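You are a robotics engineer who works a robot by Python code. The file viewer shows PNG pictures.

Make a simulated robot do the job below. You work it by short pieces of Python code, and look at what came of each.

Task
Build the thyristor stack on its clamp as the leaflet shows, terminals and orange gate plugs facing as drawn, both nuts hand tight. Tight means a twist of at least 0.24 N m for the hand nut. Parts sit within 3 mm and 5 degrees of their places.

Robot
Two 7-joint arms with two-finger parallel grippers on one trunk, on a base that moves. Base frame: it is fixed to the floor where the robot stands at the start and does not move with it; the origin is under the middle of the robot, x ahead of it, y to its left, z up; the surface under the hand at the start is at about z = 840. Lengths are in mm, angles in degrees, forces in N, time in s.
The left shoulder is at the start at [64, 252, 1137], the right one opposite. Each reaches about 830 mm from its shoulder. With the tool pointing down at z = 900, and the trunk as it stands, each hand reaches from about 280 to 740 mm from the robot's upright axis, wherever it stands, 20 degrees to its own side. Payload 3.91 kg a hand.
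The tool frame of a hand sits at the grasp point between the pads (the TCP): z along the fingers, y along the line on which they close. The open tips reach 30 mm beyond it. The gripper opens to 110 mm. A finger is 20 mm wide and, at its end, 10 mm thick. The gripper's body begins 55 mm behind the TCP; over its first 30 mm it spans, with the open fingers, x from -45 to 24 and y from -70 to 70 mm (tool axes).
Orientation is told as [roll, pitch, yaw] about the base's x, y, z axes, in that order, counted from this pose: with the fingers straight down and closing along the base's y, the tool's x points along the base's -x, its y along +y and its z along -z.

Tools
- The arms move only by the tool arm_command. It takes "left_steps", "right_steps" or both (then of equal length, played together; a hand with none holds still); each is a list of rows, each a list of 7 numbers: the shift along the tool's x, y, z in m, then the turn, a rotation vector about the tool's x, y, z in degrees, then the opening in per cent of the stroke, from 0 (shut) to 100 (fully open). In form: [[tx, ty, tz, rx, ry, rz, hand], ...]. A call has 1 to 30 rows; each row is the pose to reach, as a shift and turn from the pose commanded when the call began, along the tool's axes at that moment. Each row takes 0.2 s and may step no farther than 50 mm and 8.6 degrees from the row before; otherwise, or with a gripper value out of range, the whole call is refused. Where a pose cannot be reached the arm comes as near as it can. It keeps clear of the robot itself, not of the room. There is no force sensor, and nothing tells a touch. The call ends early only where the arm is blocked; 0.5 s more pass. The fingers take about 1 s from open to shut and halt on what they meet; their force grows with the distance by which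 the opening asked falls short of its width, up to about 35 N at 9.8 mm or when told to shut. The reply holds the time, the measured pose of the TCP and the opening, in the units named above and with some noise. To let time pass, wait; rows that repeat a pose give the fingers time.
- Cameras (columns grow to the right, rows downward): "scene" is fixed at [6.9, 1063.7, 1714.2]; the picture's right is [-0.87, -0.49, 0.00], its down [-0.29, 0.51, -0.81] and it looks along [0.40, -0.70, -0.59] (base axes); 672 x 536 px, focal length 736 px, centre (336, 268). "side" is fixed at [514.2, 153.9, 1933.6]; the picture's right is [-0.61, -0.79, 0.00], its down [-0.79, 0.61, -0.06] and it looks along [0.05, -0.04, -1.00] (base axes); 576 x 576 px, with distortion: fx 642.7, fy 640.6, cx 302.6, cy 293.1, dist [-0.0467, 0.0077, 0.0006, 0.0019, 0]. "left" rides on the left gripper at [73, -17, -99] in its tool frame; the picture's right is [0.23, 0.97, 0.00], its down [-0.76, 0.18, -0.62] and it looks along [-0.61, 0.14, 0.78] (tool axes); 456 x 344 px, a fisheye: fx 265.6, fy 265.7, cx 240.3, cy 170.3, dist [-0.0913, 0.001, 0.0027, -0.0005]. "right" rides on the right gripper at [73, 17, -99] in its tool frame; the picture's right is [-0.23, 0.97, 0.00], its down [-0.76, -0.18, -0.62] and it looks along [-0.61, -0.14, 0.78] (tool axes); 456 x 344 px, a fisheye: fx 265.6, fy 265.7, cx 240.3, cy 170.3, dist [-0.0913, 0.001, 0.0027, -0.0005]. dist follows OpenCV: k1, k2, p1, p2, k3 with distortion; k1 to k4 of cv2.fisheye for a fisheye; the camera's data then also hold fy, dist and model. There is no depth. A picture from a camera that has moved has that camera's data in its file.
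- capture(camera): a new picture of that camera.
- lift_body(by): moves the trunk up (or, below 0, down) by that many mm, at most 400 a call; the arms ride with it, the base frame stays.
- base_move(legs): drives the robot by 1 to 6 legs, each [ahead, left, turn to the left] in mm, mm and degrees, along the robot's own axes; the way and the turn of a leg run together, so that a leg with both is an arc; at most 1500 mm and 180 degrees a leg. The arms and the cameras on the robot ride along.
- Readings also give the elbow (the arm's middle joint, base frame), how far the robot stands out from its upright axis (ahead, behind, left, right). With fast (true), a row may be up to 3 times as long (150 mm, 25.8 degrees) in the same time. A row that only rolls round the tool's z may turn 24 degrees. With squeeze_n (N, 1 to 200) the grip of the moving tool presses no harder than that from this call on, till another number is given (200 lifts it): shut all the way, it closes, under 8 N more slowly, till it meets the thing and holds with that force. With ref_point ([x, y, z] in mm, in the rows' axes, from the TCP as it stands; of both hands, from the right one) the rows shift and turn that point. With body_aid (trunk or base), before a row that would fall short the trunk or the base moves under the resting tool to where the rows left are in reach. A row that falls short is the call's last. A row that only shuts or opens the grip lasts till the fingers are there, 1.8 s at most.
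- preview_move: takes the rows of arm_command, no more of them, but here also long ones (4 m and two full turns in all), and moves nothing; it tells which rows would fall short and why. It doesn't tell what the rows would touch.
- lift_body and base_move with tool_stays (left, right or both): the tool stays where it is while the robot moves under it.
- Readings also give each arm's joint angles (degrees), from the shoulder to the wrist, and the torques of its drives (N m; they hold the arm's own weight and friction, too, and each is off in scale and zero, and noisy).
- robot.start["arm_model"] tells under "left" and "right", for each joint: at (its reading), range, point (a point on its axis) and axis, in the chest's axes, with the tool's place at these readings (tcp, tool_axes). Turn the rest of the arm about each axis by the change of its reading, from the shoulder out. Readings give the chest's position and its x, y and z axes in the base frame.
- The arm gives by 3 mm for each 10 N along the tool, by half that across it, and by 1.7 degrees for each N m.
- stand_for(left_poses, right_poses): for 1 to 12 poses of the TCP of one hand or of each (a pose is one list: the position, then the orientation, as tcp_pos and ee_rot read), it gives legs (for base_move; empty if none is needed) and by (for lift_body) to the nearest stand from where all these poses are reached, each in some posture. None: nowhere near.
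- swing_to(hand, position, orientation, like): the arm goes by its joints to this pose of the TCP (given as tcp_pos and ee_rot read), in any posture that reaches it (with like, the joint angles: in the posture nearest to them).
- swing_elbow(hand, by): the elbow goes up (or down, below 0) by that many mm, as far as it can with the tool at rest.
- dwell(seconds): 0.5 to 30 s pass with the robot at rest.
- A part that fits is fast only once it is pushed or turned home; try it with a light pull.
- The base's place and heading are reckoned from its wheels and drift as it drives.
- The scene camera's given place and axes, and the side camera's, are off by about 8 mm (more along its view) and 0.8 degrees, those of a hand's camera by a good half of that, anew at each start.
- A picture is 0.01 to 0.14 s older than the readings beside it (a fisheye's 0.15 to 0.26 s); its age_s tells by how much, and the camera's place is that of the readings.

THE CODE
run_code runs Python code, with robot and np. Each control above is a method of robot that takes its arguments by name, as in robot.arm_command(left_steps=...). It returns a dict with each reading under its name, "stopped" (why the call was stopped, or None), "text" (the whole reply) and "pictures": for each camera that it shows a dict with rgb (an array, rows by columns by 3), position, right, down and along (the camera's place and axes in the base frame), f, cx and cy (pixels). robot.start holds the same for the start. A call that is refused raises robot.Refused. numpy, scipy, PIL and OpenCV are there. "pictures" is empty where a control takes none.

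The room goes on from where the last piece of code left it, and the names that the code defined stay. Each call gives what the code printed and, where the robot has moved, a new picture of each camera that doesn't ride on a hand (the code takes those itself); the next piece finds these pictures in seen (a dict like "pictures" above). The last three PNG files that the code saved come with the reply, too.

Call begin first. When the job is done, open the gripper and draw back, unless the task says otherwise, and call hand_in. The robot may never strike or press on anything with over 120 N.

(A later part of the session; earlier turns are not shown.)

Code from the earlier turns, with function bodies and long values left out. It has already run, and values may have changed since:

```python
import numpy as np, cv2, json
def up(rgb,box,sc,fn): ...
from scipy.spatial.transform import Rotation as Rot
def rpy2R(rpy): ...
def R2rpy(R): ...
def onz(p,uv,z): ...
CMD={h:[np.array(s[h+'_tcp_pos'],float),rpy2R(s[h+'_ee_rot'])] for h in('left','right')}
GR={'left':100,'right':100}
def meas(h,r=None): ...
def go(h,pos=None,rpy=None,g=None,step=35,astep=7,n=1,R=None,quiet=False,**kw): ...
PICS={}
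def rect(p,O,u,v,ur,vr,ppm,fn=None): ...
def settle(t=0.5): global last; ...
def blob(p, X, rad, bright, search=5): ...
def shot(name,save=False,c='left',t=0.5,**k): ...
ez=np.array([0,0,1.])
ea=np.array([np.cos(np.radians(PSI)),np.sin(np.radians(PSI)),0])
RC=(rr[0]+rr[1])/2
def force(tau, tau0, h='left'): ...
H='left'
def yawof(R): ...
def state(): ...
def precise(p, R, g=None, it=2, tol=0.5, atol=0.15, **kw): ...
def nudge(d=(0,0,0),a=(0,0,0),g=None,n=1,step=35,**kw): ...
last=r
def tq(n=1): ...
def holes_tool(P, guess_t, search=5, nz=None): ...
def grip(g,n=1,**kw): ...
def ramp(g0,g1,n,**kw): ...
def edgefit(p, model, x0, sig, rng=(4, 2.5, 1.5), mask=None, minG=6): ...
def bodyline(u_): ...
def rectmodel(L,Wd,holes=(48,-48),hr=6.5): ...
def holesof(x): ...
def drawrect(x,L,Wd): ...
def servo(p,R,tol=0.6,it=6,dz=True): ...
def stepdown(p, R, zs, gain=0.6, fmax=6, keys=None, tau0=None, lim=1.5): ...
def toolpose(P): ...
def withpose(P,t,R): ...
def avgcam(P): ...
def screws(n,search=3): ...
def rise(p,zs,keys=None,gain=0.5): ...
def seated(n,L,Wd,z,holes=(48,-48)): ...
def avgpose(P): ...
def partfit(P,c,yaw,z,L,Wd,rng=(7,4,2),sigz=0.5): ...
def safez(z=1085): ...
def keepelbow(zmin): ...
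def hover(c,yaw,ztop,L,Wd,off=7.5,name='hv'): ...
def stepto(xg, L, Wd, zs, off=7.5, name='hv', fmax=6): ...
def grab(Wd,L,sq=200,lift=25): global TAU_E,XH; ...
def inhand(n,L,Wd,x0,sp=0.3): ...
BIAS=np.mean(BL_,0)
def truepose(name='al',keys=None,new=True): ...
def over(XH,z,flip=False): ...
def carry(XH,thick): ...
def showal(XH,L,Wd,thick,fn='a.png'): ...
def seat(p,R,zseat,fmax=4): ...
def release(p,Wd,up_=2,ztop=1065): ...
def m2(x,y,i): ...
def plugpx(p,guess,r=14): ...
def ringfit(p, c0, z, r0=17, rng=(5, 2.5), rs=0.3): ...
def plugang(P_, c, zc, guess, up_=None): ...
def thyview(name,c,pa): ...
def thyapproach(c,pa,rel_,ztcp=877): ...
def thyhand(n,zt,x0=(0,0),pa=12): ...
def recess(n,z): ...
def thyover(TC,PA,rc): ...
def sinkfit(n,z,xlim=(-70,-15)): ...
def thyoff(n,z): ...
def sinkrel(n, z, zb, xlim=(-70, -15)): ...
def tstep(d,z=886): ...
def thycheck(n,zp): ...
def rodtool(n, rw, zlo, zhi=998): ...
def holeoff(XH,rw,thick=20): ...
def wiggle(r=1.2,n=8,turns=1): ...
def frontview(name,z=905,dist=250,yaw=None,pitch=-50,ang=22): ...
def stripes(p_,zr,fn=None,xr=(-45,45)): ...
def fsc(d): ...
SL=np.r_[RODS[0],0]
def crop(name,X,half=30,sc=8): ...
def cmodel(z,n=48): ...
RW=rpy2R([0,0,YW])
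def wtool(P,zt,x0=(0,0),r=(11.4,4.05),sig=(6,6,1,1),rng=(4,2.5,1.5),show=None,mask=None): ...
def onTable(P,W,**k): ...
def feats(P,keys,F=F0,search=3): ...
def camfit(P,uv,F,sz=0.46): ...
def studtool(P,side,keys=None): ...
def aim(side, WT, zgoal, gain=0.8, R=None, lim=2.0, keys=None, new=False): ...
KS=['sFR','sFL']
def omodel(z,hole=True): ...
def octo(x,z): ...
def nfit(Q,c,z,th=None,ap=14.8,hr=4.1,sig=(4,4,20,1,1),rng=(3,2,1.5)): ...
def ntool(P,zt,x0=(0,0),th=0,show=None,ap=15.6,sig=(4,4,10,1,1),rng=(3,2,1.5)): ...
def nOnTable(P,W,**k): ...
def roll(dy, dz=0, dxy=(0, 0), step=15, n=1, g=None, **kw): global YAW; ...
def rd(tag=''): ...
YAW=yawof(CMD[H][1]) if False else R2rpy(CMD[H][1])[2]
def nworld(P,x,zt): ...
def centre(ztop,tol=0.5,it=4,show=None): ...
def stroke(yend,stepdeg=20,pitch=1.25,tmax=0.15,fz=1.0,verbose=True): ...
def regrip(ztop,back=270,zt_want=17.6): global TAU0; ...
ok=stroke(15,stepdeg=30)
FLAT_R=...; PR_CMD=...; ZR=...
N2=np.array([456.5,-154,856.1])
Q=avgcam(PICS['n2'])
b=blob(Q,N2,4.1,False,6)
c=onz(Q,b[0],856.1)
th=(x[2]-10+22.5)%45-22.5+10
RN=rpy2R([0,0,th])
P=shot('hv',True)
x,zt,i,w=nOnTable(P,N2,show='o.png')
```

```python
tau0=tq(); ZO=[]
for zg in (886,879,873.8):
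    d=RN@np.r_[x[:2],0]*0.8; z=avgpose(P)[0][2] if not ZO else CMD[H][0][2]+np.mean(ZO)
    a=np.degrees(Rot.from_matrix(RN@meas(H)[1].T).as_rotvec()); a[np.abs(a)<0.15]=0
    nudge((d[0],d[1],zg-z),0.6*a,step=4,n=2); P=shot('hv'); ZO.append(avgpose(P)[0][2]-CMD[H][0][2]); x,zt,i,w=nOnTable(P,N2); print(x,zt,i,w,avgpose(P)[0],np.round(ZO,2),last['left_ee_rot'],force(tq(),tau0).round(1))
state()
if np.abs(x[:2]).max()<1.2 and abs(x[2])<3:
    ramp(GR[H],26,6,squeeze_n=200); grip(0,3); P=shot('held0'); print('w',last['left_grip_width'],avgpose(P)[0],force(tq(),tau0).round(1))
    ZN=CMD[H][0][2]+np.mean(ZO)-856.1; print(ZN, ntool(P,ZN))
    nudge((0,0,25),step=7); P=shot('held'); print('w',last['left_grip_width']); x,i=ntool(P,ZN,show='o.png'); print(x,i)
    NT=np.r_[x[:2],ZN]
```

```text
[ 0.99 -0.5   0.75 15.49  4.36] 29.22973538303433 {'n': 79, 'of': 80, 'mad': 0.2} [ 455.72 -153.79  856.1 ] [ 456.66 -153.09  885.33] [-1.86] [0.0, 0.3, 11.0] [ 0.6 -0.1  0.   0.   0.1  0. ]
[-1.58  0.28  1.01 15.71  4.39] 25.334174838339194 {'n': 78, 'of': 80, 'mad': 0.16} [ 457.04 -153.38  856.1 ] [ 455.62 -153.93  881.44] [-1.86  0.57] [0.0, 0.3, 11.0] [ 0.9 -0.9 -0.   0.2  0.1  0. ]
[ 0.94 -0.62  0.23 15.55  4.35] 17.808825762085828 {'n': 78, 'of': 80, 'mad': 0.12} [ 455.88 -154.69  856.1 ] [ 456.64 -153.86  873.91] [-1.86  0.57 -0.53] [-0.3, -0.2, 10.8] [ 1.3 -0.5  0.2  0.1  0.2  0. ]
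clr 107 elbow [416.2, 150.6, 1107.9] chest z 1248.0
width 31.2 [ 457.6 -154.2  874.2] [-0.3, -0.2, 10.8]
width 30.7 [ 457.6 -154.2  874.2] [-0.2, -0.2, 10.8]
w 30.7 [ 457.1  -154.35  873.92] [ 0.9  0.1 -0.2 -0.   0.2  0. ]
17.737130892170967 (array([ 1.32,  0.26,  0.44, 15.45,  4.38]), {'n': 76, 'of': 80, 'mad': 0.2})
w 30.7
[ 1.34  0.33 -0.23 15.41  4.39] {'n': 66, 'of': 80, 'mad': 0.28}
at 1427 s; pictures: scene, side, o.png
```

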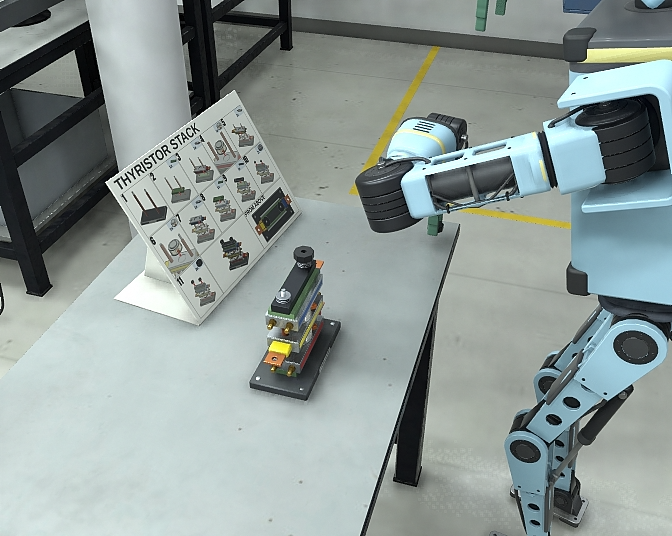

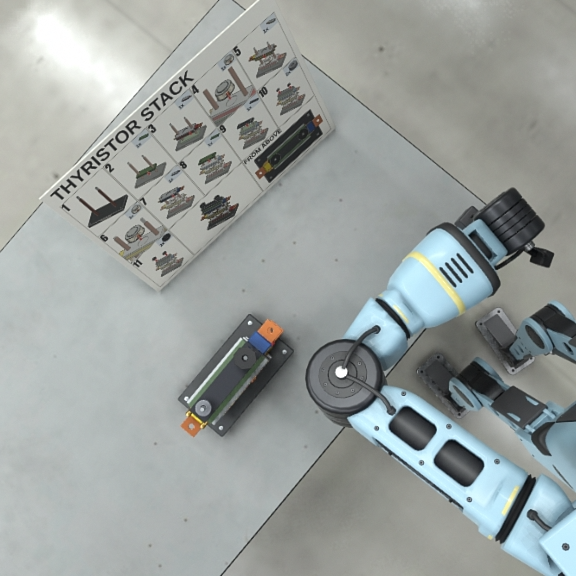

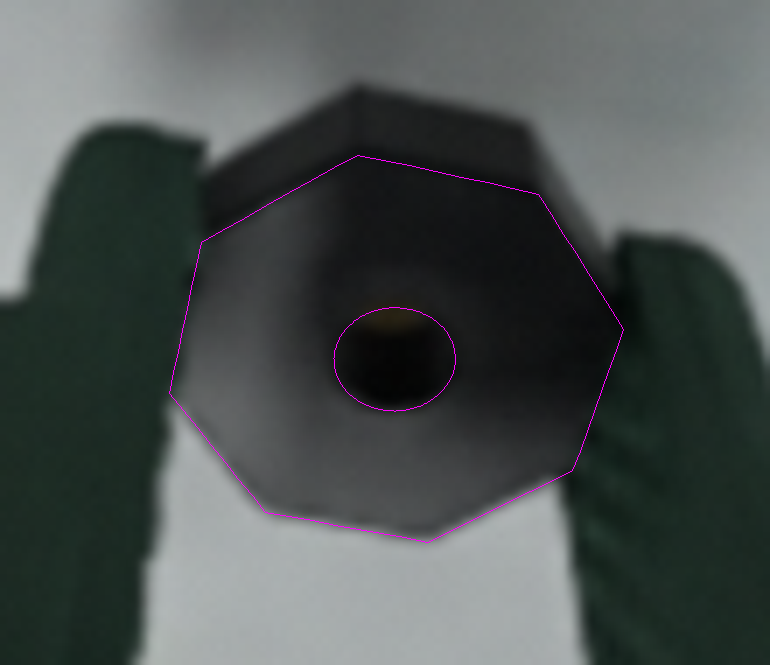

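```python
NT=np.array([1.33,0.3,17.7])
go(H,(456,-154,1090),R=RW,quiet=True,step=30); state()
go(H,(460,100,1092),R=RW,quiet=True,step=30); state()
pL=np.r_[SL[:2],0]-RW@np.r_[NT[:2],0]
go(H,(pL[0],pL[1],1092),R=RW,quiet=True,step=30); settle(); state()
precise((pL[0]-BIAS[0],pL[1]-BIAS[1],1078),RW); YAW=R2rpy(CMD[H][1])[2]
shot('al'); x,i=ntool(PICS['al'],NT[2],x0=NT[:2],show='o.png'); print(x,i); TAU0=tq(2); rd()
assert np.abs(x[:2]-NT[:2]).max()<0.7
for zg in (48,42,39,37,35.5): s,F=aim('L',NT,zg,keys=KS,gain=0.6)
up(PICS['al']['rgb'],(190,70,300,180),8,'m.png')
```

```text
clr 179 elbow [446.9, 148.5, 1231.4] chest z 1246.6
clr 217 elbow [287.0, 348.4, 1231.8] chest z 1249.1
clr 207 elbow [207.2, 380.0, 1240.6] chest z 1249.1
at [ 508.3  337.6 1078.5] [0.0, 0.0, 12.3] miss [ 0.12 -0.61  0.5 ] w 30.7
[ 1.41  0.32  0.51 15.38  4.51] {'n': 76, 'of': 80, 'mad': 0.21}
 yaw 12.4 q7 -154.2 t7 0.07 p [ 508.3  337.6 1078.5] p-cmd [-0.  -3.  -0.5] rot err [-0.   0.2 -0.1] F [ 0.  -0.4 -0.2] w 30.7 q [ 88.  81. -71.  95. -92.  96.]
stud in tool [ 1.35  1.61 48.17] err [0.02 1.31] z 1071.2 cmd [ 508.2  341.1 1071.4] ['sFR', 'sFL'] [-0.01 -0.05  0.02  0.04] F [-0.3  0.4  0. ] [-0.07 -0.04 -0.01] [0.0, 0.0, 12.3]
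stud in tool [ 1.13  0.76 41.74] err [-0.2   0.46] z 1064.7 cmd [ 508.   341.9 1065.3] ['sFR', 'sFL'] [ 0.03 -0.11 -0.05  0.08] F [ 0.5 -0.  -0.5] [ 0.02  0.07 -0.  ] [0.0, 0.1, 12.9]
stud in tool [ 1.03 -0.1  37.95] err [-0.3 -0.4] z 1060.9 cmd [ 508.1  342.2 1062.5] ['sFR', 'sFL'] [-0.11 -0.02  0.1   0.01] F [ 0.7 -0.3 -0.3] [0.06 0.1  0.01] [0.0, 0.1, 12.9]
stud in tool [ 2.03 -0.39 37.31] err [ 0.7  -0.69] z 1060.3 cmd [ 508.3  342.  1061.6] ['sFR', 'sFL'] [-0.06 -0.    0.06  0.02] F [ 1.7  0.  -0.1] [-0.    0.31 -0.03] [0.0, 0.1, 12.9]
stud in tool [ 1.45  0.68 35.95] err [0.12 0.38] z 1058.9 cmd [ 508.   341.5 1059.8] ['sFR', 'sFL'] [-0.06 -0.1   0.01  0.09] F [1.4 0.  0.2] [0.01 0.26 0.01] [0.0, 0.1, 12.9]
at 1446 s; pictures: scene, side, o.png, m.png
```

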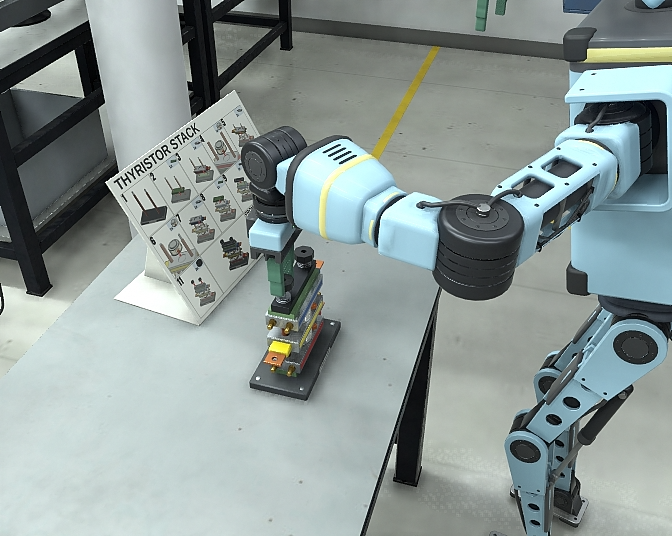

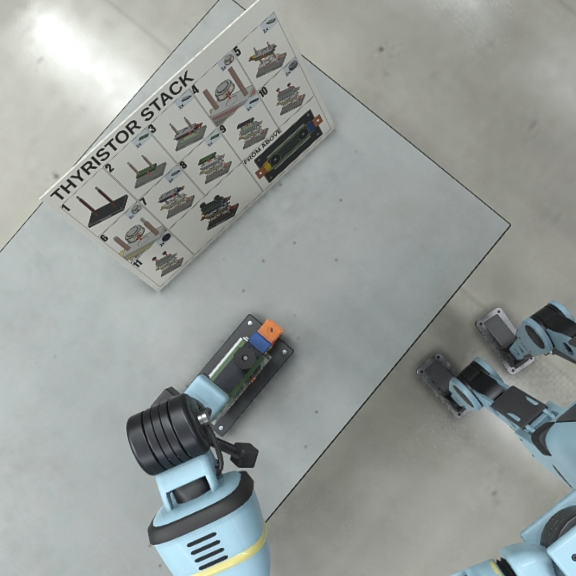

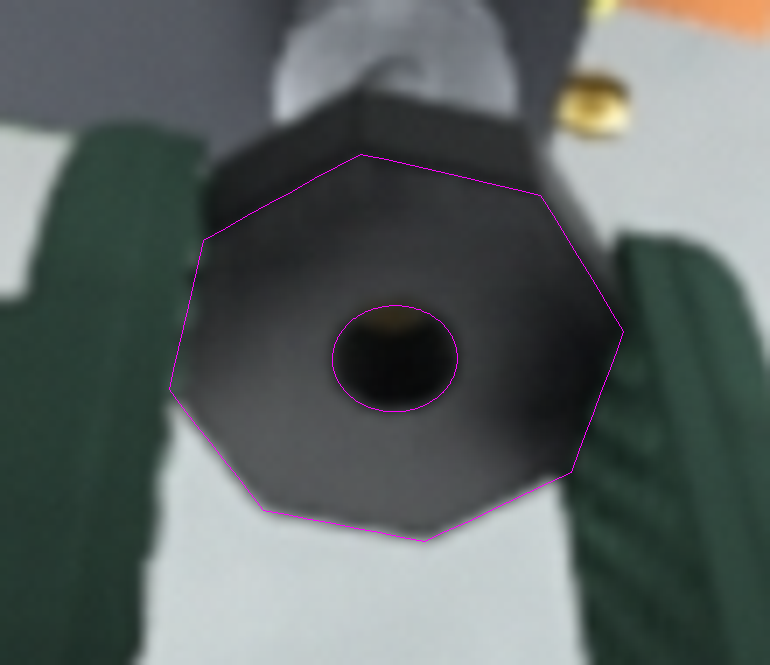

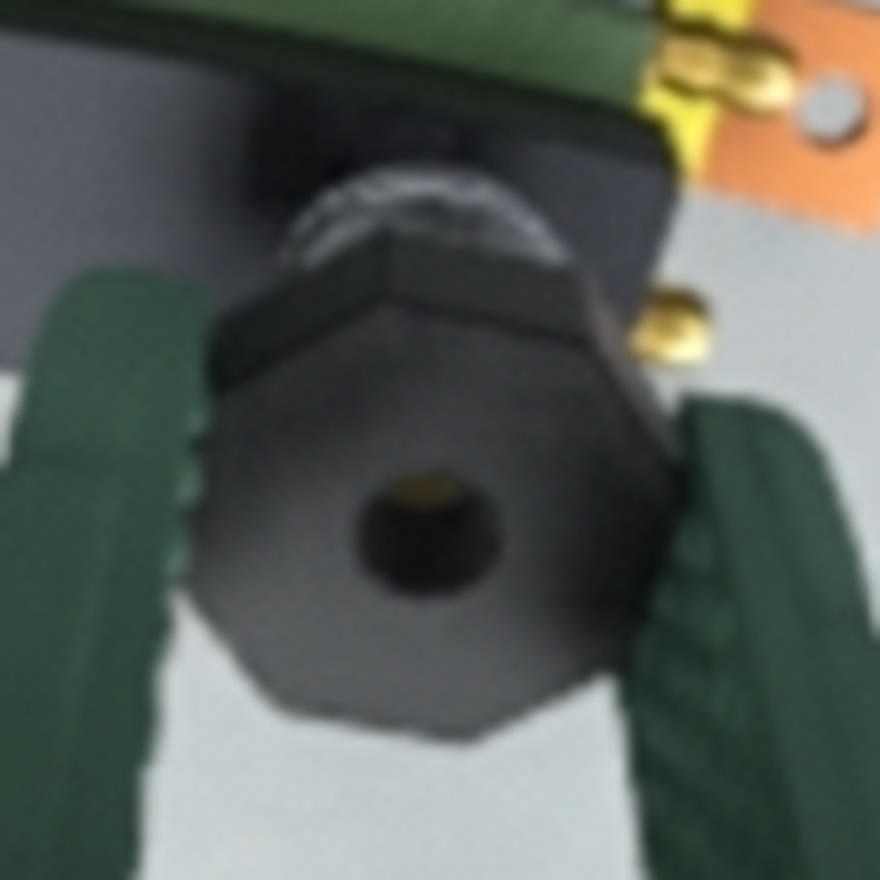

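```python
TAU0=tq(3)
for zg in (34.5,33.2,32,31,30,29,28,27,26,25,24):
    s,F=aim('L',NT,min(zg,s[2]-0.8),keys=KS,gain=0.3)
    if F[2]>3: print('CONTACT'); break
print(ntool(PICS['al'],NT[2],x0=NT[:2],show='o.png')); YAW=R2rpy(CMD[H][1])[2]; rd()
```

```text
stud in tool [ 2.47  0.49 34.98] err [1.14 0.19] z 1058.0 cmd [ 507.9  341.6 1058.3] ['sFR', 'sFL'] [ 0.01  0.04  0.02 -0.02] F [ 0.1 -0.  -0.3] [ 0.03  0.02 -0.02] [0.2, -0.2, 12.9]
stud in tool [ 1.55 -0.17 33.47] err [ 0.22 -0.47] z 1056.5 cmd [ 507.6  341.6 1056.5] ['sFR', 'sFL'] [-0.07 -0.04  0.04  0.03] F [-0.1  0.2 -0.1] [-0.02 -0.01 -0.01] [0.1, 0.1, 12.9]
stud in tool [ 0.88  0.09 31.95] err [-0.45 -0.21] z 1055.0 cmd [ 507.5  341.4 1055.1] ['sFR', 'sFL'] [-0.02 -0.08  0.01  0.05] F [1.4 0.1 0.2] [ 0.03  0.12 -0.  ] [0.1, 0.1, 12.9]
stud in tool [ 1.26  0.53 29.77] err [-0.07  0.23] z 1052.8 cmd [ 507.7  341.4 1054.1] ['sFR', 'sFL'] [-0.01 -0.05 -0.01  0.04] F [ 0.2  1.3 -0.3] [0.02 0.12 0.01] [0.2, 0.1, 12.9]
stud in tool [ 1.33  0.5  29.69] err [0.  0.2] z 1052.7 cmd [ 507.7  341.5 1053.3] ['sFR', 'sFL'] [-0.03 -0.02  0.01  0.02] F [ 0.4 -0.2 -0.3] [ 0.1   0.06 -0.01] [0.1, 0.1, 12.9]
stud in tool [ 1.52  0.01 28.57] err [ 0.19 -0.29] z 1051.6 cmd [ 507.7  341.5 1052.5] ['sFR', 'sFL'] [-0.09 -0.01  0.07  0.07] F [ 1.2  0.1 -0.2] [-0.    0.22 -0.03] [-0.2, -0.2, 13.0]
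stud in tool [ 1.53  0.07 28.53] err [ 0.2  -0.23] z 1051.5 cmd [ 507.6  341.5 1051.7] ['sFR', 'sFL'] [-0.07 -0.03  0.05  0.08] F [ 0.3 -0.   0.1] [ 0.02  0.06 -0.  ] [-0.2, -0.2, 13.0]
stud in tool [ 1.68 -0.08 26.9 ] err [ 0.35 -0.38] z 1049.9 cmd [ 507.6  341.4 1050.2] ['sFR', 'sFL'] [-0.09 -0.04  0.07  0.05] F [2.9 1.8 1.9] [-0.02  0.18 -0.02] [0.0, -0.5, 12.9]
stud in tool [ 1.66 -0.07 26.97] err [ 0.33 -0.37] z 1050.0 cmd [ 507.5  341.2 1049.3] ['sFR', 'sFL'] [-0.12 -0.07  0.08  0.09] F [2.1 3.1 4.2] [ 0.05  0.26 -0.01] [0.0, -0.5, 12.9]
CONTACT
(array([ 1.38,  0.32, -0.22, 15.35,  4.43]), {'n': 76, 'of': 80, 'mad': 0.2})
 yaw 12.8 q7 -153.8 t7 0.08 p [ 508.   339.1 1049. ] p-cmd [ 0.5 -2.1 -0.3] rot err [-0.1 -0.3  0.1] F [2.1 3.1 4.2] w 30.7 q [ 85.  82. -72.  96. -92.  91.]
at 1462 s; pictures: scene, side, o.png
```

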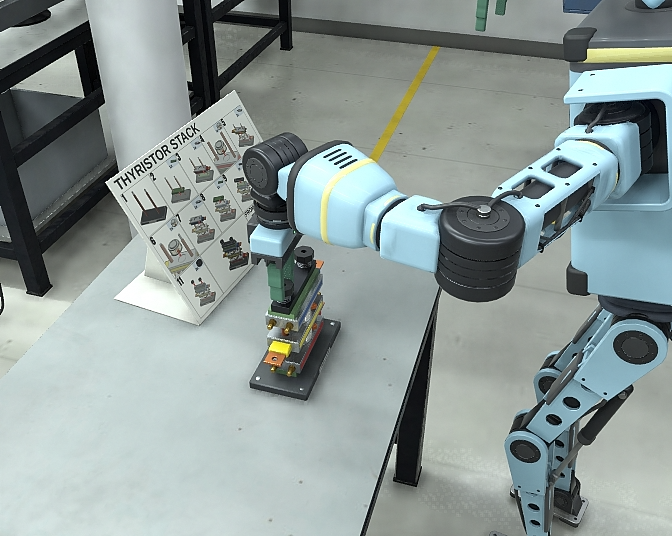

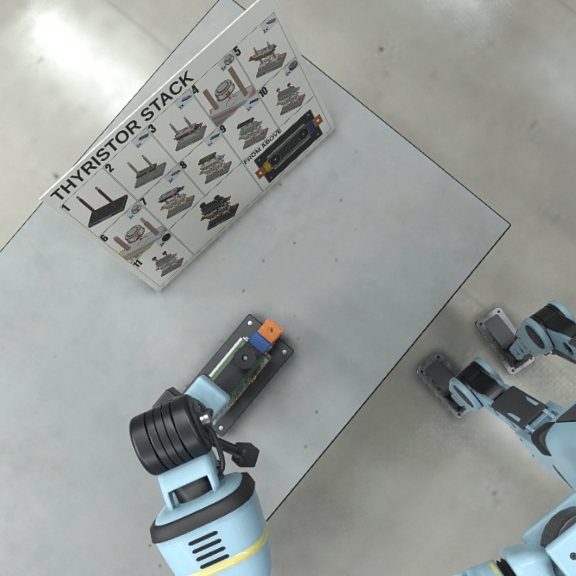

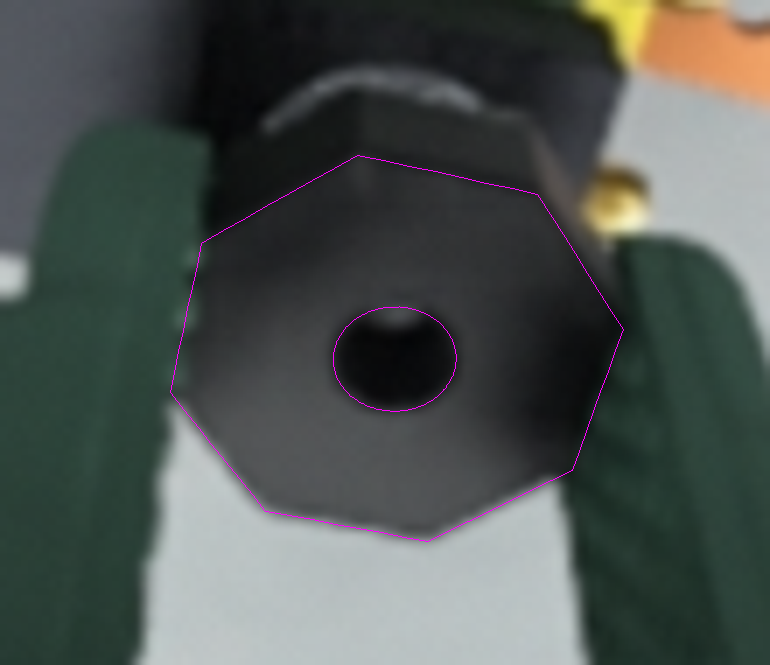

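```python
roll(-8,step=4); settle(); rd(); nudge((0,0,0.8))
ZL=1031.8
x,zt=regrip(ZL,back=315)
ok=stroke(YAW-45,stepdeg=15)
if ok: ok=stroke(12.8,stepdeg=30)
P=shot('al'); print(studtool(P,'L',KS)[:2]); print(ntool(P,zt,sig=(4,4,30,1,1),show='o.png'))
```

```text
yaw 4.8 q7 -161.7 t7 0.05 p [ 508.1  338.9 1048.9] p-cmd [ 0.6 -2.3 -0.4] rot err [-0.2 -0.2  0.3] F [-2.7  0.9  4.5] w 30.7 q [ 92.  82. -79.  96. -91.  91.]
width 45.8 [ 509.2  337.7 1049.2] [0.0, -0.4, 5.1]
  nut in tool [ 1.45  0.18 -0.48 15.81  4.66] zt 17.9 {'n': 71, 'of': 80, 'mad': 0.21}
  nut in tool [ 0.48  0.61 -0.86 15.72  4.64] zt 17.3 {'n': 71, 'of': 80, 'mad': 0.19}
open yaw 321.2 q7 154.6 t7 0.09 p [ 505.6  338.1 1049.1] p-cmd [-1.1 -3.8 -1.4] rot err [-0.  -0.1  0.1] F [-0.   0.1  0.1] w 45.8 q [ 87.  82. -74.  96. -92.  91.]
width 30.8 [ 505.8  338.5 1049.1] [0.2, -0.3, -38.7]
width 30.5 [ 505.8  338.5 1049.1] [0.2, -0.3, -38.7]
shut yaw 321.2 q7 154.5 t7 0.06 p [ 505.8  338.5 1049.1] p-cmd [-0.9 -3.4 -1.4] rot err [-0.  -0.1  0.1] F [ 0.2 -0.1 -0. ] w 30.5 q [ 87.  82. -74.  96. -92.  91.]
 yaw 306.2 q7 139.4 t7 0.02 p [ 505.8  338.5 1049.1] p-cmd [-0.9 -3.4 -1.3] rot err [-0.1  0.  -0.1] F [0.5 0.5 2.9] w 30.5 q [ 86.  82. -74.  96. -92.  91.]
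 yaw 291.2 q7 124.3 t7 0.1 p [ 505.8  338.5 1049. ] p-cmd [-0.9 -3.4 -1.5] rot err [-0. -0. -0.] F [ 0.2 -0.   0.3] w 30.5 q [ 86.  82. -73.  96. -92.  91.]
 yaw 276.2 q7 109.4 t7 0.09 p [ 505.8  338.5 1049. ] p-cmd [-0.9 -3.4 -1.4] rot err [-0.1  0.1  0.1] F [ 0.6 -0.  -0.2] w 30.5 q [ 85.  82. -72.  96. -92.  92.]
 yaw 246.2 q7 79.3 t7 0.05 p [ 505.8  338.5 1048.8] p-cmd [-0.9 -3.4 -1.4] rot err [ 0.1  0.1 -0. ] F [-1.1  0.6  2.4] w 30.5 q [ 89.  82. -77.  95. -91.  91.]
 yaw 216.2 q7 49.3 t7 0.12 p [ 505.8  338.6 1048.8] p-cmd [-0.9 -3.3 -1.4] rot err [0.  0.1 0.1] F [-1.6 -0.4 -3. ] w 30.5 q [ 88.  82. -75.  95. -92.  91.]
 yaw 186.2 q7 19.5 t7 0.07 p [ 505.8  338.6 1048.6] p-cmd [-0.9 -3.3 -1.2] rot err [-0.   0.1  0.2] F [-0.1  0.1  0. ] w 30.5 q [ 86.  82. -74.  95. -92.  92.]
 yaw 156.2 q7 -10.8 t7 0.03 p [ 506.6  338.5 1048.9] p-cmd [-0.1 -3.4 -0.7] rot err [ 0.2  0.1 -0.1] F [0.7 0.4 2.5] w 30.5 q [ 85.  82. -73.  95. -92.  92.]
 yaw 126.2 q7 -40.5 t7 0.14 p [ 506.6  338.5 1048.8] p-cmd [-0.1 -3.4 -0.8] rot err [-0.1 -0.  -0.1] F [-2.5  1.3  0.4] w 30.5 q [ 93.  82. -80.  96. -91.  91.]
 yaw 96.2 q7 -70.5 t7 0.05 p [ 506.7  338.5 1048.7] p-cmd [ 0.  -3.4 -0.7] rot err [ 0.1 -0.1 -0.2] F [-4.2  2.7  0.5] w 30.5 q [ 91.  82. -79.  96. -92.  91.]
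 yaw 66.2 q7 -100.2 t7 0.06 p [ 506.6  338.5 1048.6] p-cmd [-0.1 -3.4 -0.7] rot err [-0.  0. -0.] F [-2.   1.1  2.3] w 30.5 q [ 90.  82. -78.  96. -92.  91.]
 yaw 36.2 q7 -130.2 t7 0.13 p [ 506.6  338.5 1048.5] p-cmd [-0.1 -3.4 -0.8] rot err [ 0.1 -0.1  0.2] F [-1.9  0.2 -0.1] w 30.5 q [ 89.  82. -76.  96. -92.  91.]
 yaw 12.8 q7 -153.7 t7 0.02 p [ 506.6  338.5 1048.4] p-cmd [-0.1 -3.4 -0.7] rot err [-0.  -0.2  0.1] F [-0.3  1.   2.3] w 30.5 q [ 88.  82. -75.  96. -92.  91.]
(array([ 0.33, -0.21, 25.77]), array([ 507.48,  337.85, 1048.77]))
(array([ 0.26,  0.27,  1.98, 15.4 ,  4.38]), {'n': 75, 'of': 80, 'mad': 0.21})
at 1497 s; pictures: scene, side, o.png
```

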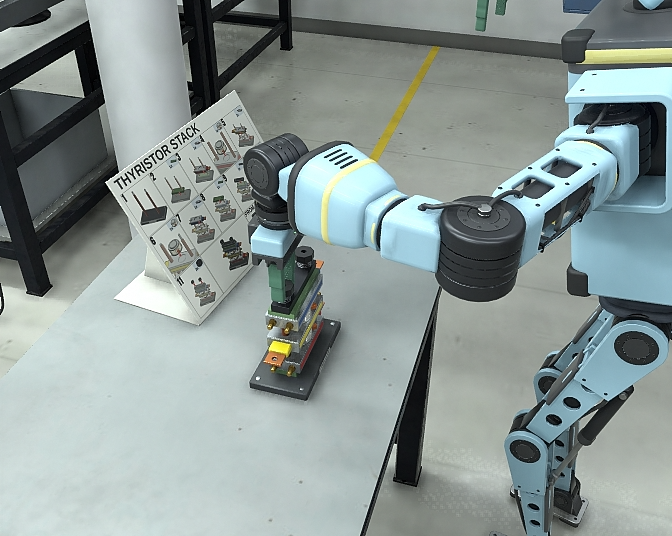

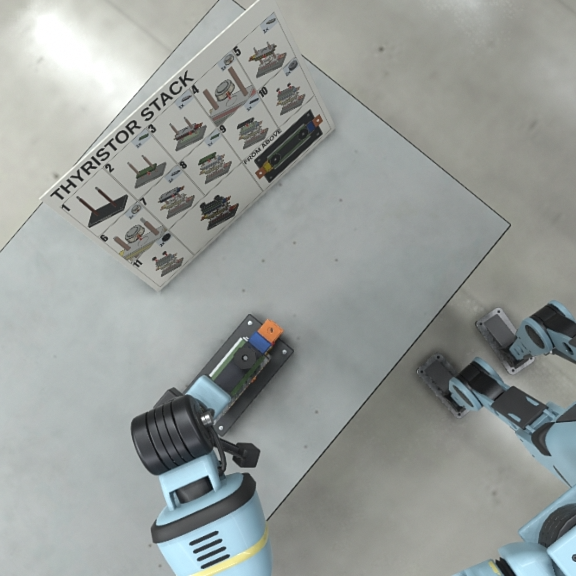

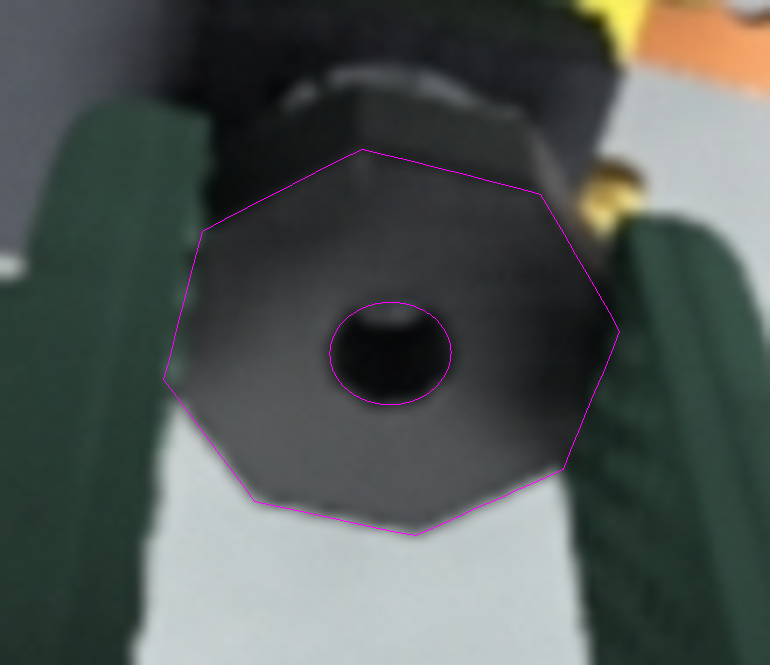

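```python
nudge((0,0,2.0),n=2); settle(); rd('pull'); nudge((0,0,-2.0),n=2); settle()
TURN={'L':316.4,'R':810-96.0}
def ztop(side): return 1032.0-1.25*TURN[side]/360
for k in range(2):
    x,zt=regrip(ztop('L'),back=270); y0=YAW
    ok=stroke(12.8,stepdeg=30); TURN['L']+=y0-YAW
    P=shot('al'); print(studtool(P,'L',KS)[:2]); print(ntool(P,zt,sig=(4,4,30,1,1),show='o.png'),TURN,ztop('L'))
    if not ok: break
```

```text
pull yaw 12.8 q7 -153.5 t7 0.1 p [ 506.6  338.4 1048.4] p-cmd [-0.1 -3.5 -2.7] rot err [-0.  -0.2  0.1] F [-2.8  2.4 -2.2] w 30.5 q [ 88.  82. -75.  96. -92.  91.]
width 46.5 [ 507.5  337.  1047.6] [0.0, -0.4, 12.9]
  nut in tool [ 0.28  0.27 -0.47 15.82  4.32] zt 17.7 {'n': 71, 'of': 80, 'mad': 0.17}
open yaw 283.8 q7 116.5 t7 0.08 p [ 507.3  337.8 1049. ] p-cmd [ 0.6 -4.1 -0.6] rot err [-0.1  0.1 -0.1] F [-0.   0.1 -0. ] w 46.5 q [ 81.  81. -70.  95. -92.  91.]
width 31.2 [ 506.6  339.6 1048. ] [0.1, -0.1, -76.3]
width 30.6 [ 506.6  339.6 1048. ] [0.1, -0.1, -76.3]
shut yaw 283.8 q7 116.6 t7 0.09 p [ 506.6  339.6 1048. ] p-cmd [-0.1 -2.3 -1.6] rot err [ 0.1  0.1 -0.1] F [0.3 0.1 0.2] w 30.6 q [ 81.  81. -70.  95. -93.  92.]
 yaw 253.8 q7 87.0 t7 0.01 p [ 507.   339.5 1047.9] p-cmd [ 0.3 -2.4 -1.5] rot err [0.5 0.  0. ] F [2.7 2.7 0.7] w 30.6 q [ 80.  81. -68.  95. -93.  92.]
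 yaw 223.8 q7 56.5 t7 0.03 p [ 507.   339.2 1048.5] p-cmd [ 0.3 -2.7 -0.8] rot err [ 0.2 -0.1 -0.2] F [2.3 2.5 1. ] w 30.6 q [ 80.  81. -67.  95. -93.  92.]
 yaw 193.8 q7 26.4 t7 0.07 p [ 507.2  339.  1048.4] p-cmd [ 0.5 -2.9 -0.8] rot err [-0.  -0.  -0.3] F [5.  1.4 1.1] w 30.6 q [ 79.  81. -66.  95. -93.  92.]
 yaw 163.8 q7 -3.0 t7 0.1 p [ 507.3  337.5 1048.6] p-cmd [ 0.6 -4.4 -0.5] rot err [-0.  -0.   0.2] F [ 2.8 -0.1  0.2] w 30.6 q [ 78.  81. -66.  95. -93.  92.]
 yaw 133.8 q7 -33.3 t7 0.05 p [ 507.2  337.1 1048.5] p-cmd [ 0.5 -4.8 -0.4] rot err [-0.1  0.1 -0.2] F [0.1 0.2 3.2] w 30.6 q [ 81.  81. -69.  94. -93.  92.]
 yaw 103.8 q7 -63.0 t7 0.04 p [ 507.2  338.3 1049.6] p-cmd [ 0.5 -3.6  0.6] rot err [-0.1 -0.1  0.2] F [ 1.1 -3.2 -1.2] w 30.6 q [ 80.  81. -68.  95. -93.  92.]
 yaw 73.8 q7 -92.9 t7 0.07 p [ 506.8  338.3 1049.5] p-cmd [ 0.1 -3.6  0.8] rot err [-0.1 -0.2  0.1] F [ 3.3 -2.1  0.3] w 30.6 q [ 79.  81. -67.  95. -93.  92.]
 yaw 43.8 q7 -123.1 t7 0.08 p [ 507.3  338.4 1047.4] p-cmd [ 0.6 -3.5 -1.2] rot err [-0.  -0.1 -0.1] F [-0.5 -1.5  1.5] w 30.6 q [ 78.  81. -66.  95. -94.  92.]
 yaw 13.8 q7 -153.4 t7 0.05 p [ 507.1  338.8 1047.3] p-cmd [ 0.4 -3.1 -1.2] rot err [-0.3  0.1 -0.3] F [ 0.1 -1.2 -0.1] w 30.6 q [ 77.  81. -66.  95. -93.  92.]
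 yaw 12.8 q7 -153.9 t7 0.1 p [ 507.1  338.8 1047.3] p-cmd [ 0.4 -3.1 -1.1] rot err [-0.3  0.1  0.3] F [ 1.3  0.8 -0.1] w 30.6 q [ 77.  81. -66.  95. -93.  92.]
(array([-0.63,  0.18, 24.93]), array([ 506.67,  337.35, 1047.93]))
(array([-0.66,  0.29,  1.69, 15.47,  4.43]), {'n': 77, 'of': 80, 'mad': 0.21}) {'L': np.float64(587.3686430318006), 'R': 714.0} 1029.9605255450285
width 46.3 [ 505.4  339.3 1046.1] [0.2, -0.1, 12.8]
  nut in tool [ 0.55 -0.3  -0.01 15.87  4.24] zt 17.4 {'n': 76, 'of': 80, 'mad': 0.17}
  nut in tool [-0.11  0.42  0.56 15.94  4.37] zt 17.0 {'n': 72, 'of': 80, 'mad': 0.17}
open yaw 282.7 q7 115.7 t7 0.07 p [ 506.2  338.7 1046.3] p-cmd [-0.  -3.5 -2.1] rot err [-0.1 -0.1  0.1] F [-0.2  0.2 -0.1] w 46.3 q [ 78.  81. -66.  95. -93.  91.]
width 31.2 [ 506.4  338.8 1046.2] [0.2, -0.4, -77.2]
width 30.6 [ 506.5  338.8 1046.2] [0.1, -0.2, -77.3]
shut yaw 282.7 q7 115.7 t7 0.08 p [ 506.5  338.8 1046.2] p-cmd [ 0.3 -3.4 -2.2] rot err [ 0.   0.1 -0. ] F [ 0.3  0.3 -0.1] w 30.6 q [ 78.  81. -66.  95. -93.  92.]
 yaw 252.7 q7 85.7 t7 0.15 p [ 506.4  338.8 1046.1] p-cmd [ 0.2 -3.4 -2.1] rot err [ 0.  -0.   0.1] F [-0.9 -0.6 -2.9] w 30.6 q [ 77.  81. -65.  95. -93.  92.]
 yaw 222.7 q7 55.7 t7 0.06 p [ 506.4  338.8 1046. ] p-cmd [ 0.2 -3.4 -1.8] rot err [ 0.  -0.1  0.2] F [ 0.6  1.1 -0.3] w 30.6 q [ 80.  81. -68.  95. -93.  91.]
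 yaw 192.7 q7 25.5 t7 0.08 p [ 506.4  338.9 1045.9] p-cmd [ 0.2 -3.3 -1.7] rot err [ 0.1  0.1 -0. ] F [-0.7  0.4  0.3] w 30.6 q [ 79.  81. -67.  94. -93.  92.]
 yaw 162.7 q7 -4.1 t7 0.15 p [ 506.5  338.9 1045.8] p-cmd [ 0.3 -3.3 -1.7] rot err [-0.2 -0.1  0.2] F [-1.   0.2 -0.2] w 30.6 q [ 78.  81. -66.  94. -93.  92.]
 yaw 132.7 q7 -34.3 t7 0.04 p [ 506.5  338.9 1045.7] p-cmd [ 0.3 -3.3 -1.6] rot err [ 0.  -0.1 -0.1] F [ 2.4  2.1 -0. ] w 30.6 q [ 77.  81. -66.  95. -94.  92.]
 yaw 102.7 q7 -64.2 t7 0.1 p [ 506.9  340.4 1046.7] p-cmd [ 0.7 -1.8 -0.4] rot err [-0.   0.   0.1] F [0.5 0.2 0. ] w 30.6 q [ 76.  80. -65.  95. -94.  92.]
 yaw 72.7 q7 -94.0 t7 0.16 p [ 506.9  340.4 1046.6] p-cmd [ 0.7 -1.8 -0.3] rot err [0.1 0.  0.2] F [-0.1  0.3 -0.2] w 30.6 q [ 79.  81. -68.  95. -94.  91.]
 yaw 42.7 q7 -124.3 t7 0.03 p [ 506.9  340.3 1046.5] p-cmd [ 0.7 -1.9 -0.2] rot err [ 0.1  0.  -0.2] F [2.6 2.1 1.8] w 30.6 q [ 78.  81. -67.  95. -94.  91.]
 yaw 12.8 q7 -154.3 t7 0.02 p [ 506.9  340.3 1046.4] p-cmd [ 0.7 -1.9 -0.2] rot err [-0.1  0.  -0.1] F [ 1.  -2.3  0.3] w 30.6 q [ 78.  81. -66.  95. -94.  91.]
(array([ 0.04,  0.08, 23.08]), array([ 507.25,  337.48, 1046.08]))
(array([-0.4 ,  0.44,  1.2 , 15.5 ,  4.42]), {'n': 76, 'of': 80, 'mad': 0.23}) {'L': np.float64(857.306539312929), 'R': 714.0} 1029.0232411829413
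at 1555 s; pictures: scene, side, o.png
```

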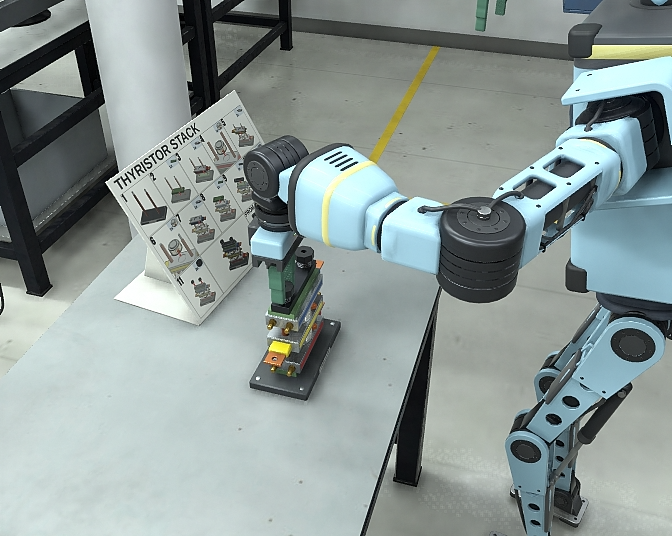

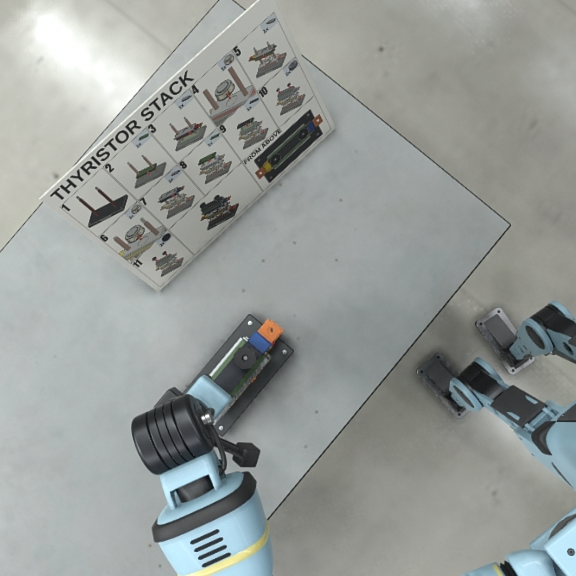

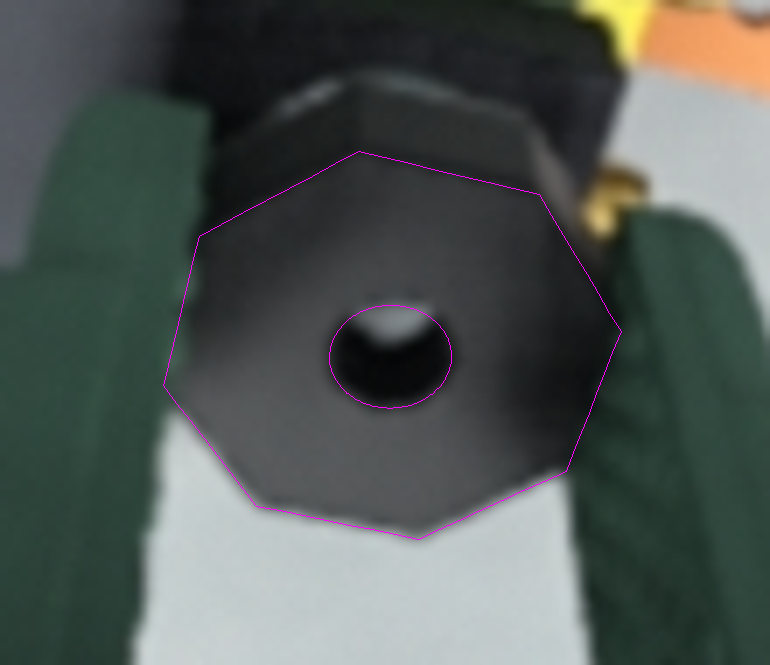

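```python
FLAT_L=YAW; PL_CMD=CMD[H][0].copy()
def leave():
    ramp(26,42,4); nudge((0,0,20),step=7); nudge((0,0,24),step=12)
leave()
FV2p=np.array([432,272,1022.]); FV2R=rpy2R([0,-45,12.8])
def frontview(name):
    go(H,(430,275,1090),[0,0,12.8],quiet=True); go(H,(425,272,1050),[0,-25,12.8],g=100,quiet=True); go(H,FV2p,R=FV2R,quiet=True); P=shot(name,True); state(); return P
def unfront():
    go(H,(425,272,1055),[0,-25,12.8],g=42,quiet=True); go(H,(435,275,1092),[0,0,12.8],quiet=True)
P=frontview('fvN1'); Q=avgcam(P)
im=rect(Q,np.r_[RC[:2],0],-ea,ez,(-80,80),(975,1040),10,'m.png')
```

```text
width 47.0 [ 506.5  340.5 1046.3] [0.2, -0.1, 12.8]
clr 215 elbow [53.0, 379.9, 1274.7] chest z 1250.4
at 1564 s; pictures: scene, side, fvN1.png, m.png
```

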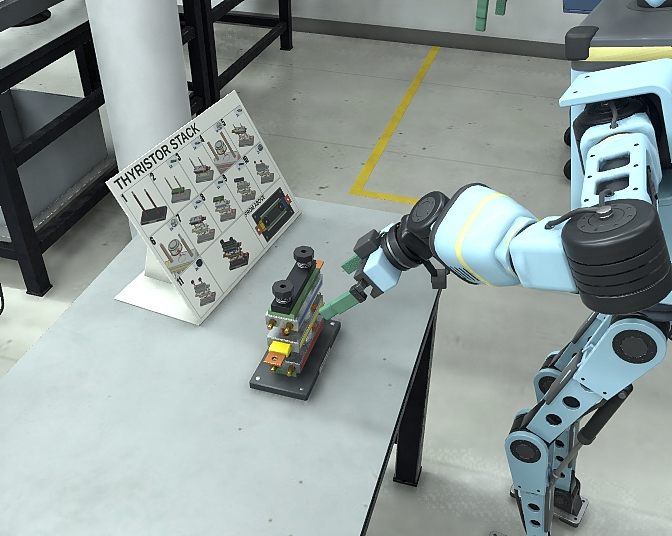

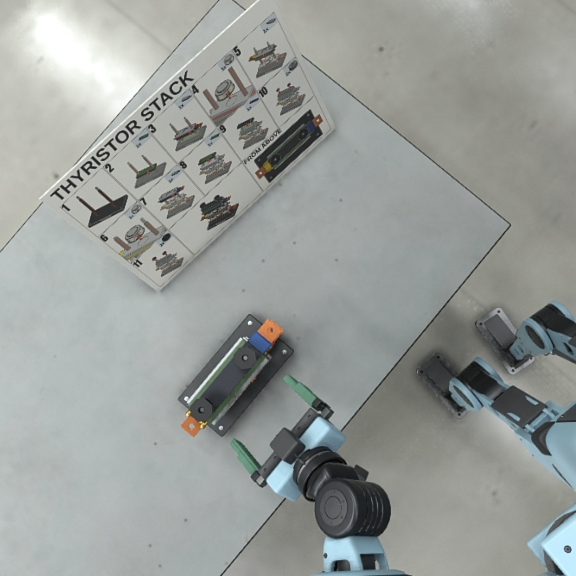

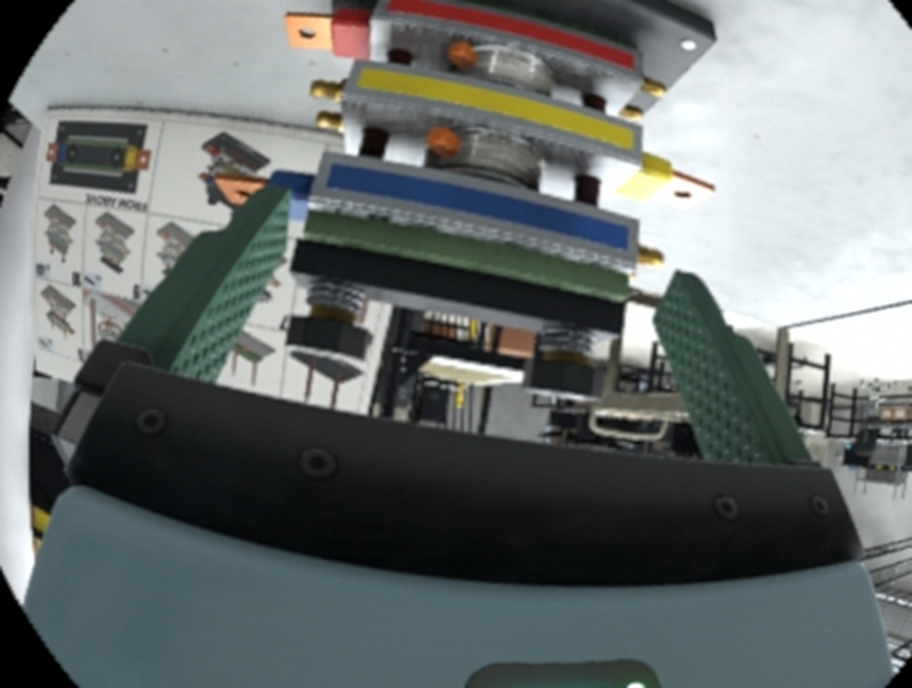

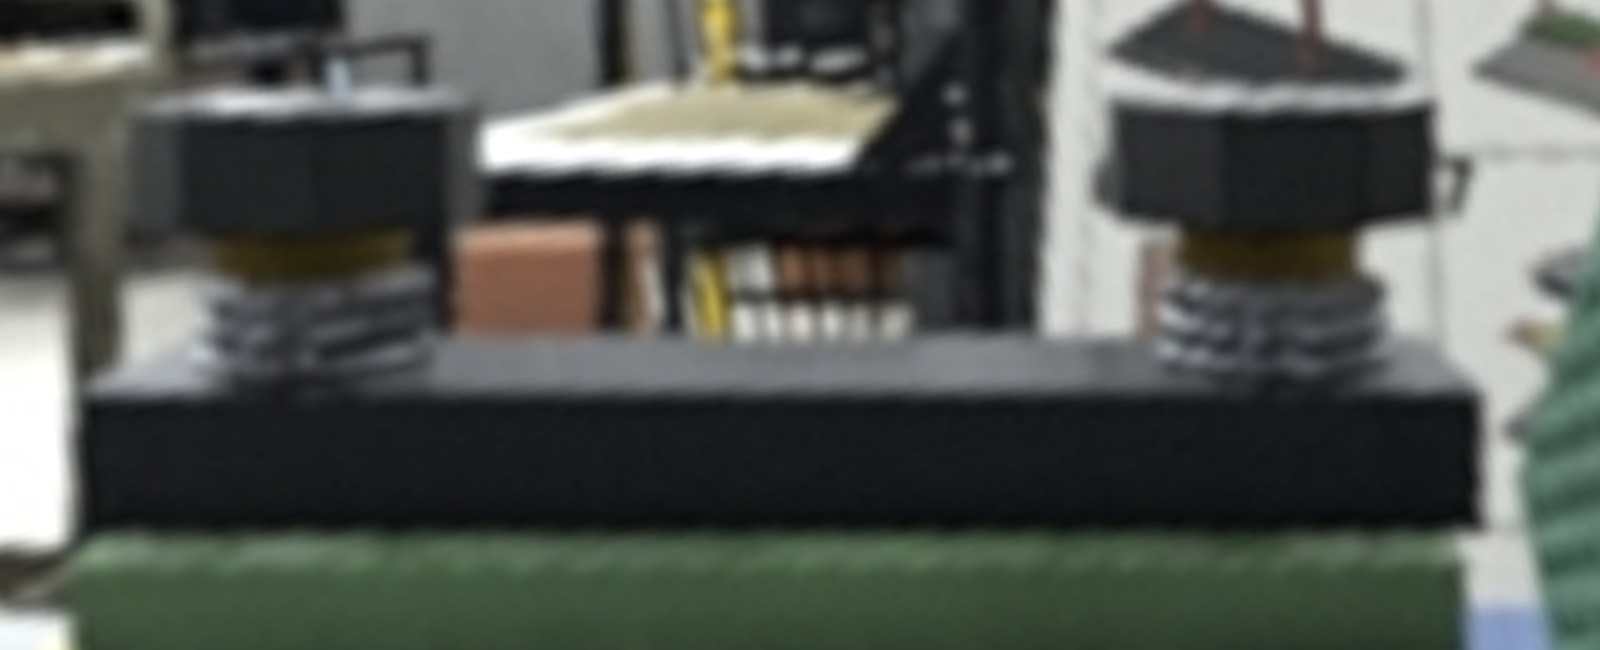

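```python
FLAT={'R':FLAT_R,'L':FLAT_L}; PC={'R':PR_CMD,'L':PL_CMD}; LOG={'R':[],'L':[]}
def visit(side,yaw_want):
    # from above (z about 1090): line up with the flats, go down round the nut and grip it
    global YAW,TAU0
    assert CMD[H][0][2]>1085
    YAW=R2rpy(CMD[H][1])[2]; q7=last['left_joint angles'][6]
    YAW+=360*round(((q7+160)-YAW)/360)
    y=FLAT[side]+45*round((yaw_want-FLAT[side])/45); zc=ztop(side)+17.6+1.1
    go(H,np.r_[PC[side][:2],1090],g=42,quiet=True,step=25); roll(y-YAW,step=22.5)
    go(H,np.r_[PC[side][:2],zc+20],quiet=True,step=12)
    x,zt=centre(ztop(side),tol=1.0,it=2); assert np.abs(x[:2]).max()<2.5 and abs(x[2])<6
    nudge((0,0,zc-CMD[H][0][2]),step=7)
    x,zt=centre(ztop(side),tol=0.6,it=3); roll(-(x[2]-0.5)); settle(); TAU0=tq(2); rd('open')
    ramp(42,26,5,squeeze_n=200); grip(0,2); settle(); rd('shut')
def fine(side,total,stepdeg=8,tstop=-0.1,ymin=8):
    y0=YAW; hit=False
    while y0-YAW<total-0.1 and YAW-stepdeg>ymin:
        d=min(stepdeg,total-(y0-YAW)); F=force(tq(),TAU0); dz=-1.25*d/360+np.clip(0.04*(F[2]-0.5),-0.15,0.15)
        r=roll(-d,dz=dz,step=4); ta=last['left_joint torques'][6]; settle(); tb=last['left_joint torques'][6]; TURN[side]+=d
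        F=force(tq(),TAU0); e=np.degrees(Rot.from_matrix(meas(H)[1]@CMD[H][1].T).as_rotvec())
        LOG[side].append((TURN[side],ta,tb)); print(side,round(TURN[side]),'t7',ta,tb,'lag',e[2].round(1),'F',F[:3].round(1),'w',last['left_grip_width'])
        if r['stopped'] or tb<tstop or np.abs(F[:3]).max()>12: hit=True; break
    FLAT[side]=YAW; PC[side]=CMD[H][0].copy(); return hit
unfront(); visit('R',240)
hit=fine('R',216,stepdeg=9); print(hit,TURN)
```

```text
nut in tool [ 0.8  -0.72  0.22 15.57  4.48] zt 38.1 {'n': 80, 'of': 80, 'mad': 0.11}
  nut in tool [ 0.39 -0.63 -0.07 15.64  4.61] zt 18.1 {'n': 80, 'of': 80, 'mad': 0.23}
  nut in tool [ 0.45  0.11  0.05 15.5   4.42] zt 17.1 {'n': 78, 'of': 80, 'mad': 0.19}
open yaw 240.5 q7 88.7 t7 0.06 p [ 528.  245. 1047.] p-cmd [ 0.  -3.2 -1.2] rot err [0.  0.2 0.1] F [-0.3  0.2  0.1] w 45.7 q [ 78.  72. -64. 102. -96.  96.]
width 31.1 [ 528.   245.  1047.1] [-0.2, -0.1, -119.4]
width 30.9 [ 528.   245.  1047.1] [-0.1, -0.1, -119.4]
shut yaw 240.5 q7 88.6 t7 0.07 p [ 528.   245.  1047.1] p-cmd [ 0.  -3.2 -1.1] rot err [-0.   0.1  0.1] F [-0.4 -0.2 -0.6] w 30.9 q [ 78.  72. -64. 102. -96.  96.]
R 723 t7 0.02 0.08 lag 0.0 F [-0.3 -0.1 -0.2] w 30.9
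R 732 t7 0.05 0.07 lag 0.2 F [-1.2  0.2 -0.3] w 30.9
R 741 t7 0.04 0.08 lag 0.2 F [-0.2  0.1 -0.1] w 30.9
R 750 t7 0.04 0.09 lag 0.3 F [-1.7  0.4 -0.3] w 30.9
R 759 t7 0.05 0.05 lag 0.2 F [0.7 1.6 2.2] w 30.9
R 768 t7 0.06 0.06 lag 0.2 F [0.7 1.8 2.3] w 30.9
R 777 t7 0.05 0.03 lag 0.2 F [-0.7  0.6  2.6] w 30.9
R 786 t7 0.04 0.02 lag 0.2 F [-1.1  0.8  2.5] w 30.9
R 795 t7 0.05 0.1 lag 0.0 F [-2.   0.4  0. ] w 30.9
R 804 t7 0.05 0.07 lag 0.2 F [-1.1 -0.1 -0.2] w 30.9
R 813 t7 0.05 0.1 lag 0.2 F [-2.1  0.4 -0.4] w 30.9
R 822 t7 0.03 0.06 lag 0.1 F [-1.1  0.1 -0.3] w 30.9
R 831 t7 -0.01 0.1 lag 0.3 F [-1.7 -0.  -0.7] w 30.9
R 840 t7 0.02 0.04 lag 0.2 F [-0.6 -0.1  2.5] w 30.9
R 849 t7 -0.02 0.09 lag 0.2 F [ 0.6 -2.3  2.6] w 30.9
R 858 t7 0.0 0.03 lag -0.1 F [-1.  -2.4  2.1] w 30.9
R 867 t7 0.05 0.03 lag 0.1 F [-2.  -0.3  2.5] w 30.9
R 876 t7 0.07 0.04 lag 0.1 F [-1.6 -0.5  2.7] w 30.9
R 885 t7 0.01 0.05 lag 0.3 F [-2.2 -0.4 -0.4] w 30.9
R 894 t7 0.05 0.03 lag 0.3 F [-1.   0.9  2.2] w 30.9
R 903 t7 0.04 0.04 lag 0.3 F [-1.9  0.8  2.3] w 30.9
R 912 t7 0.0 0.03 lag -0.1 F [-1.  -1.2  2.1] w 30.9
R 921 t7 0.02 0.02 lag -0.1 F [-1.2 -0.2  2.3] w 30.9
R 930 t7 0.01 0.05 lag 0.0 F [-1.9  0.5 -0.3] w 30.9
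False {'L': np.float64(857.306539312929), 'R': 930.0}
at 1613 s; pictures: scene, side
```

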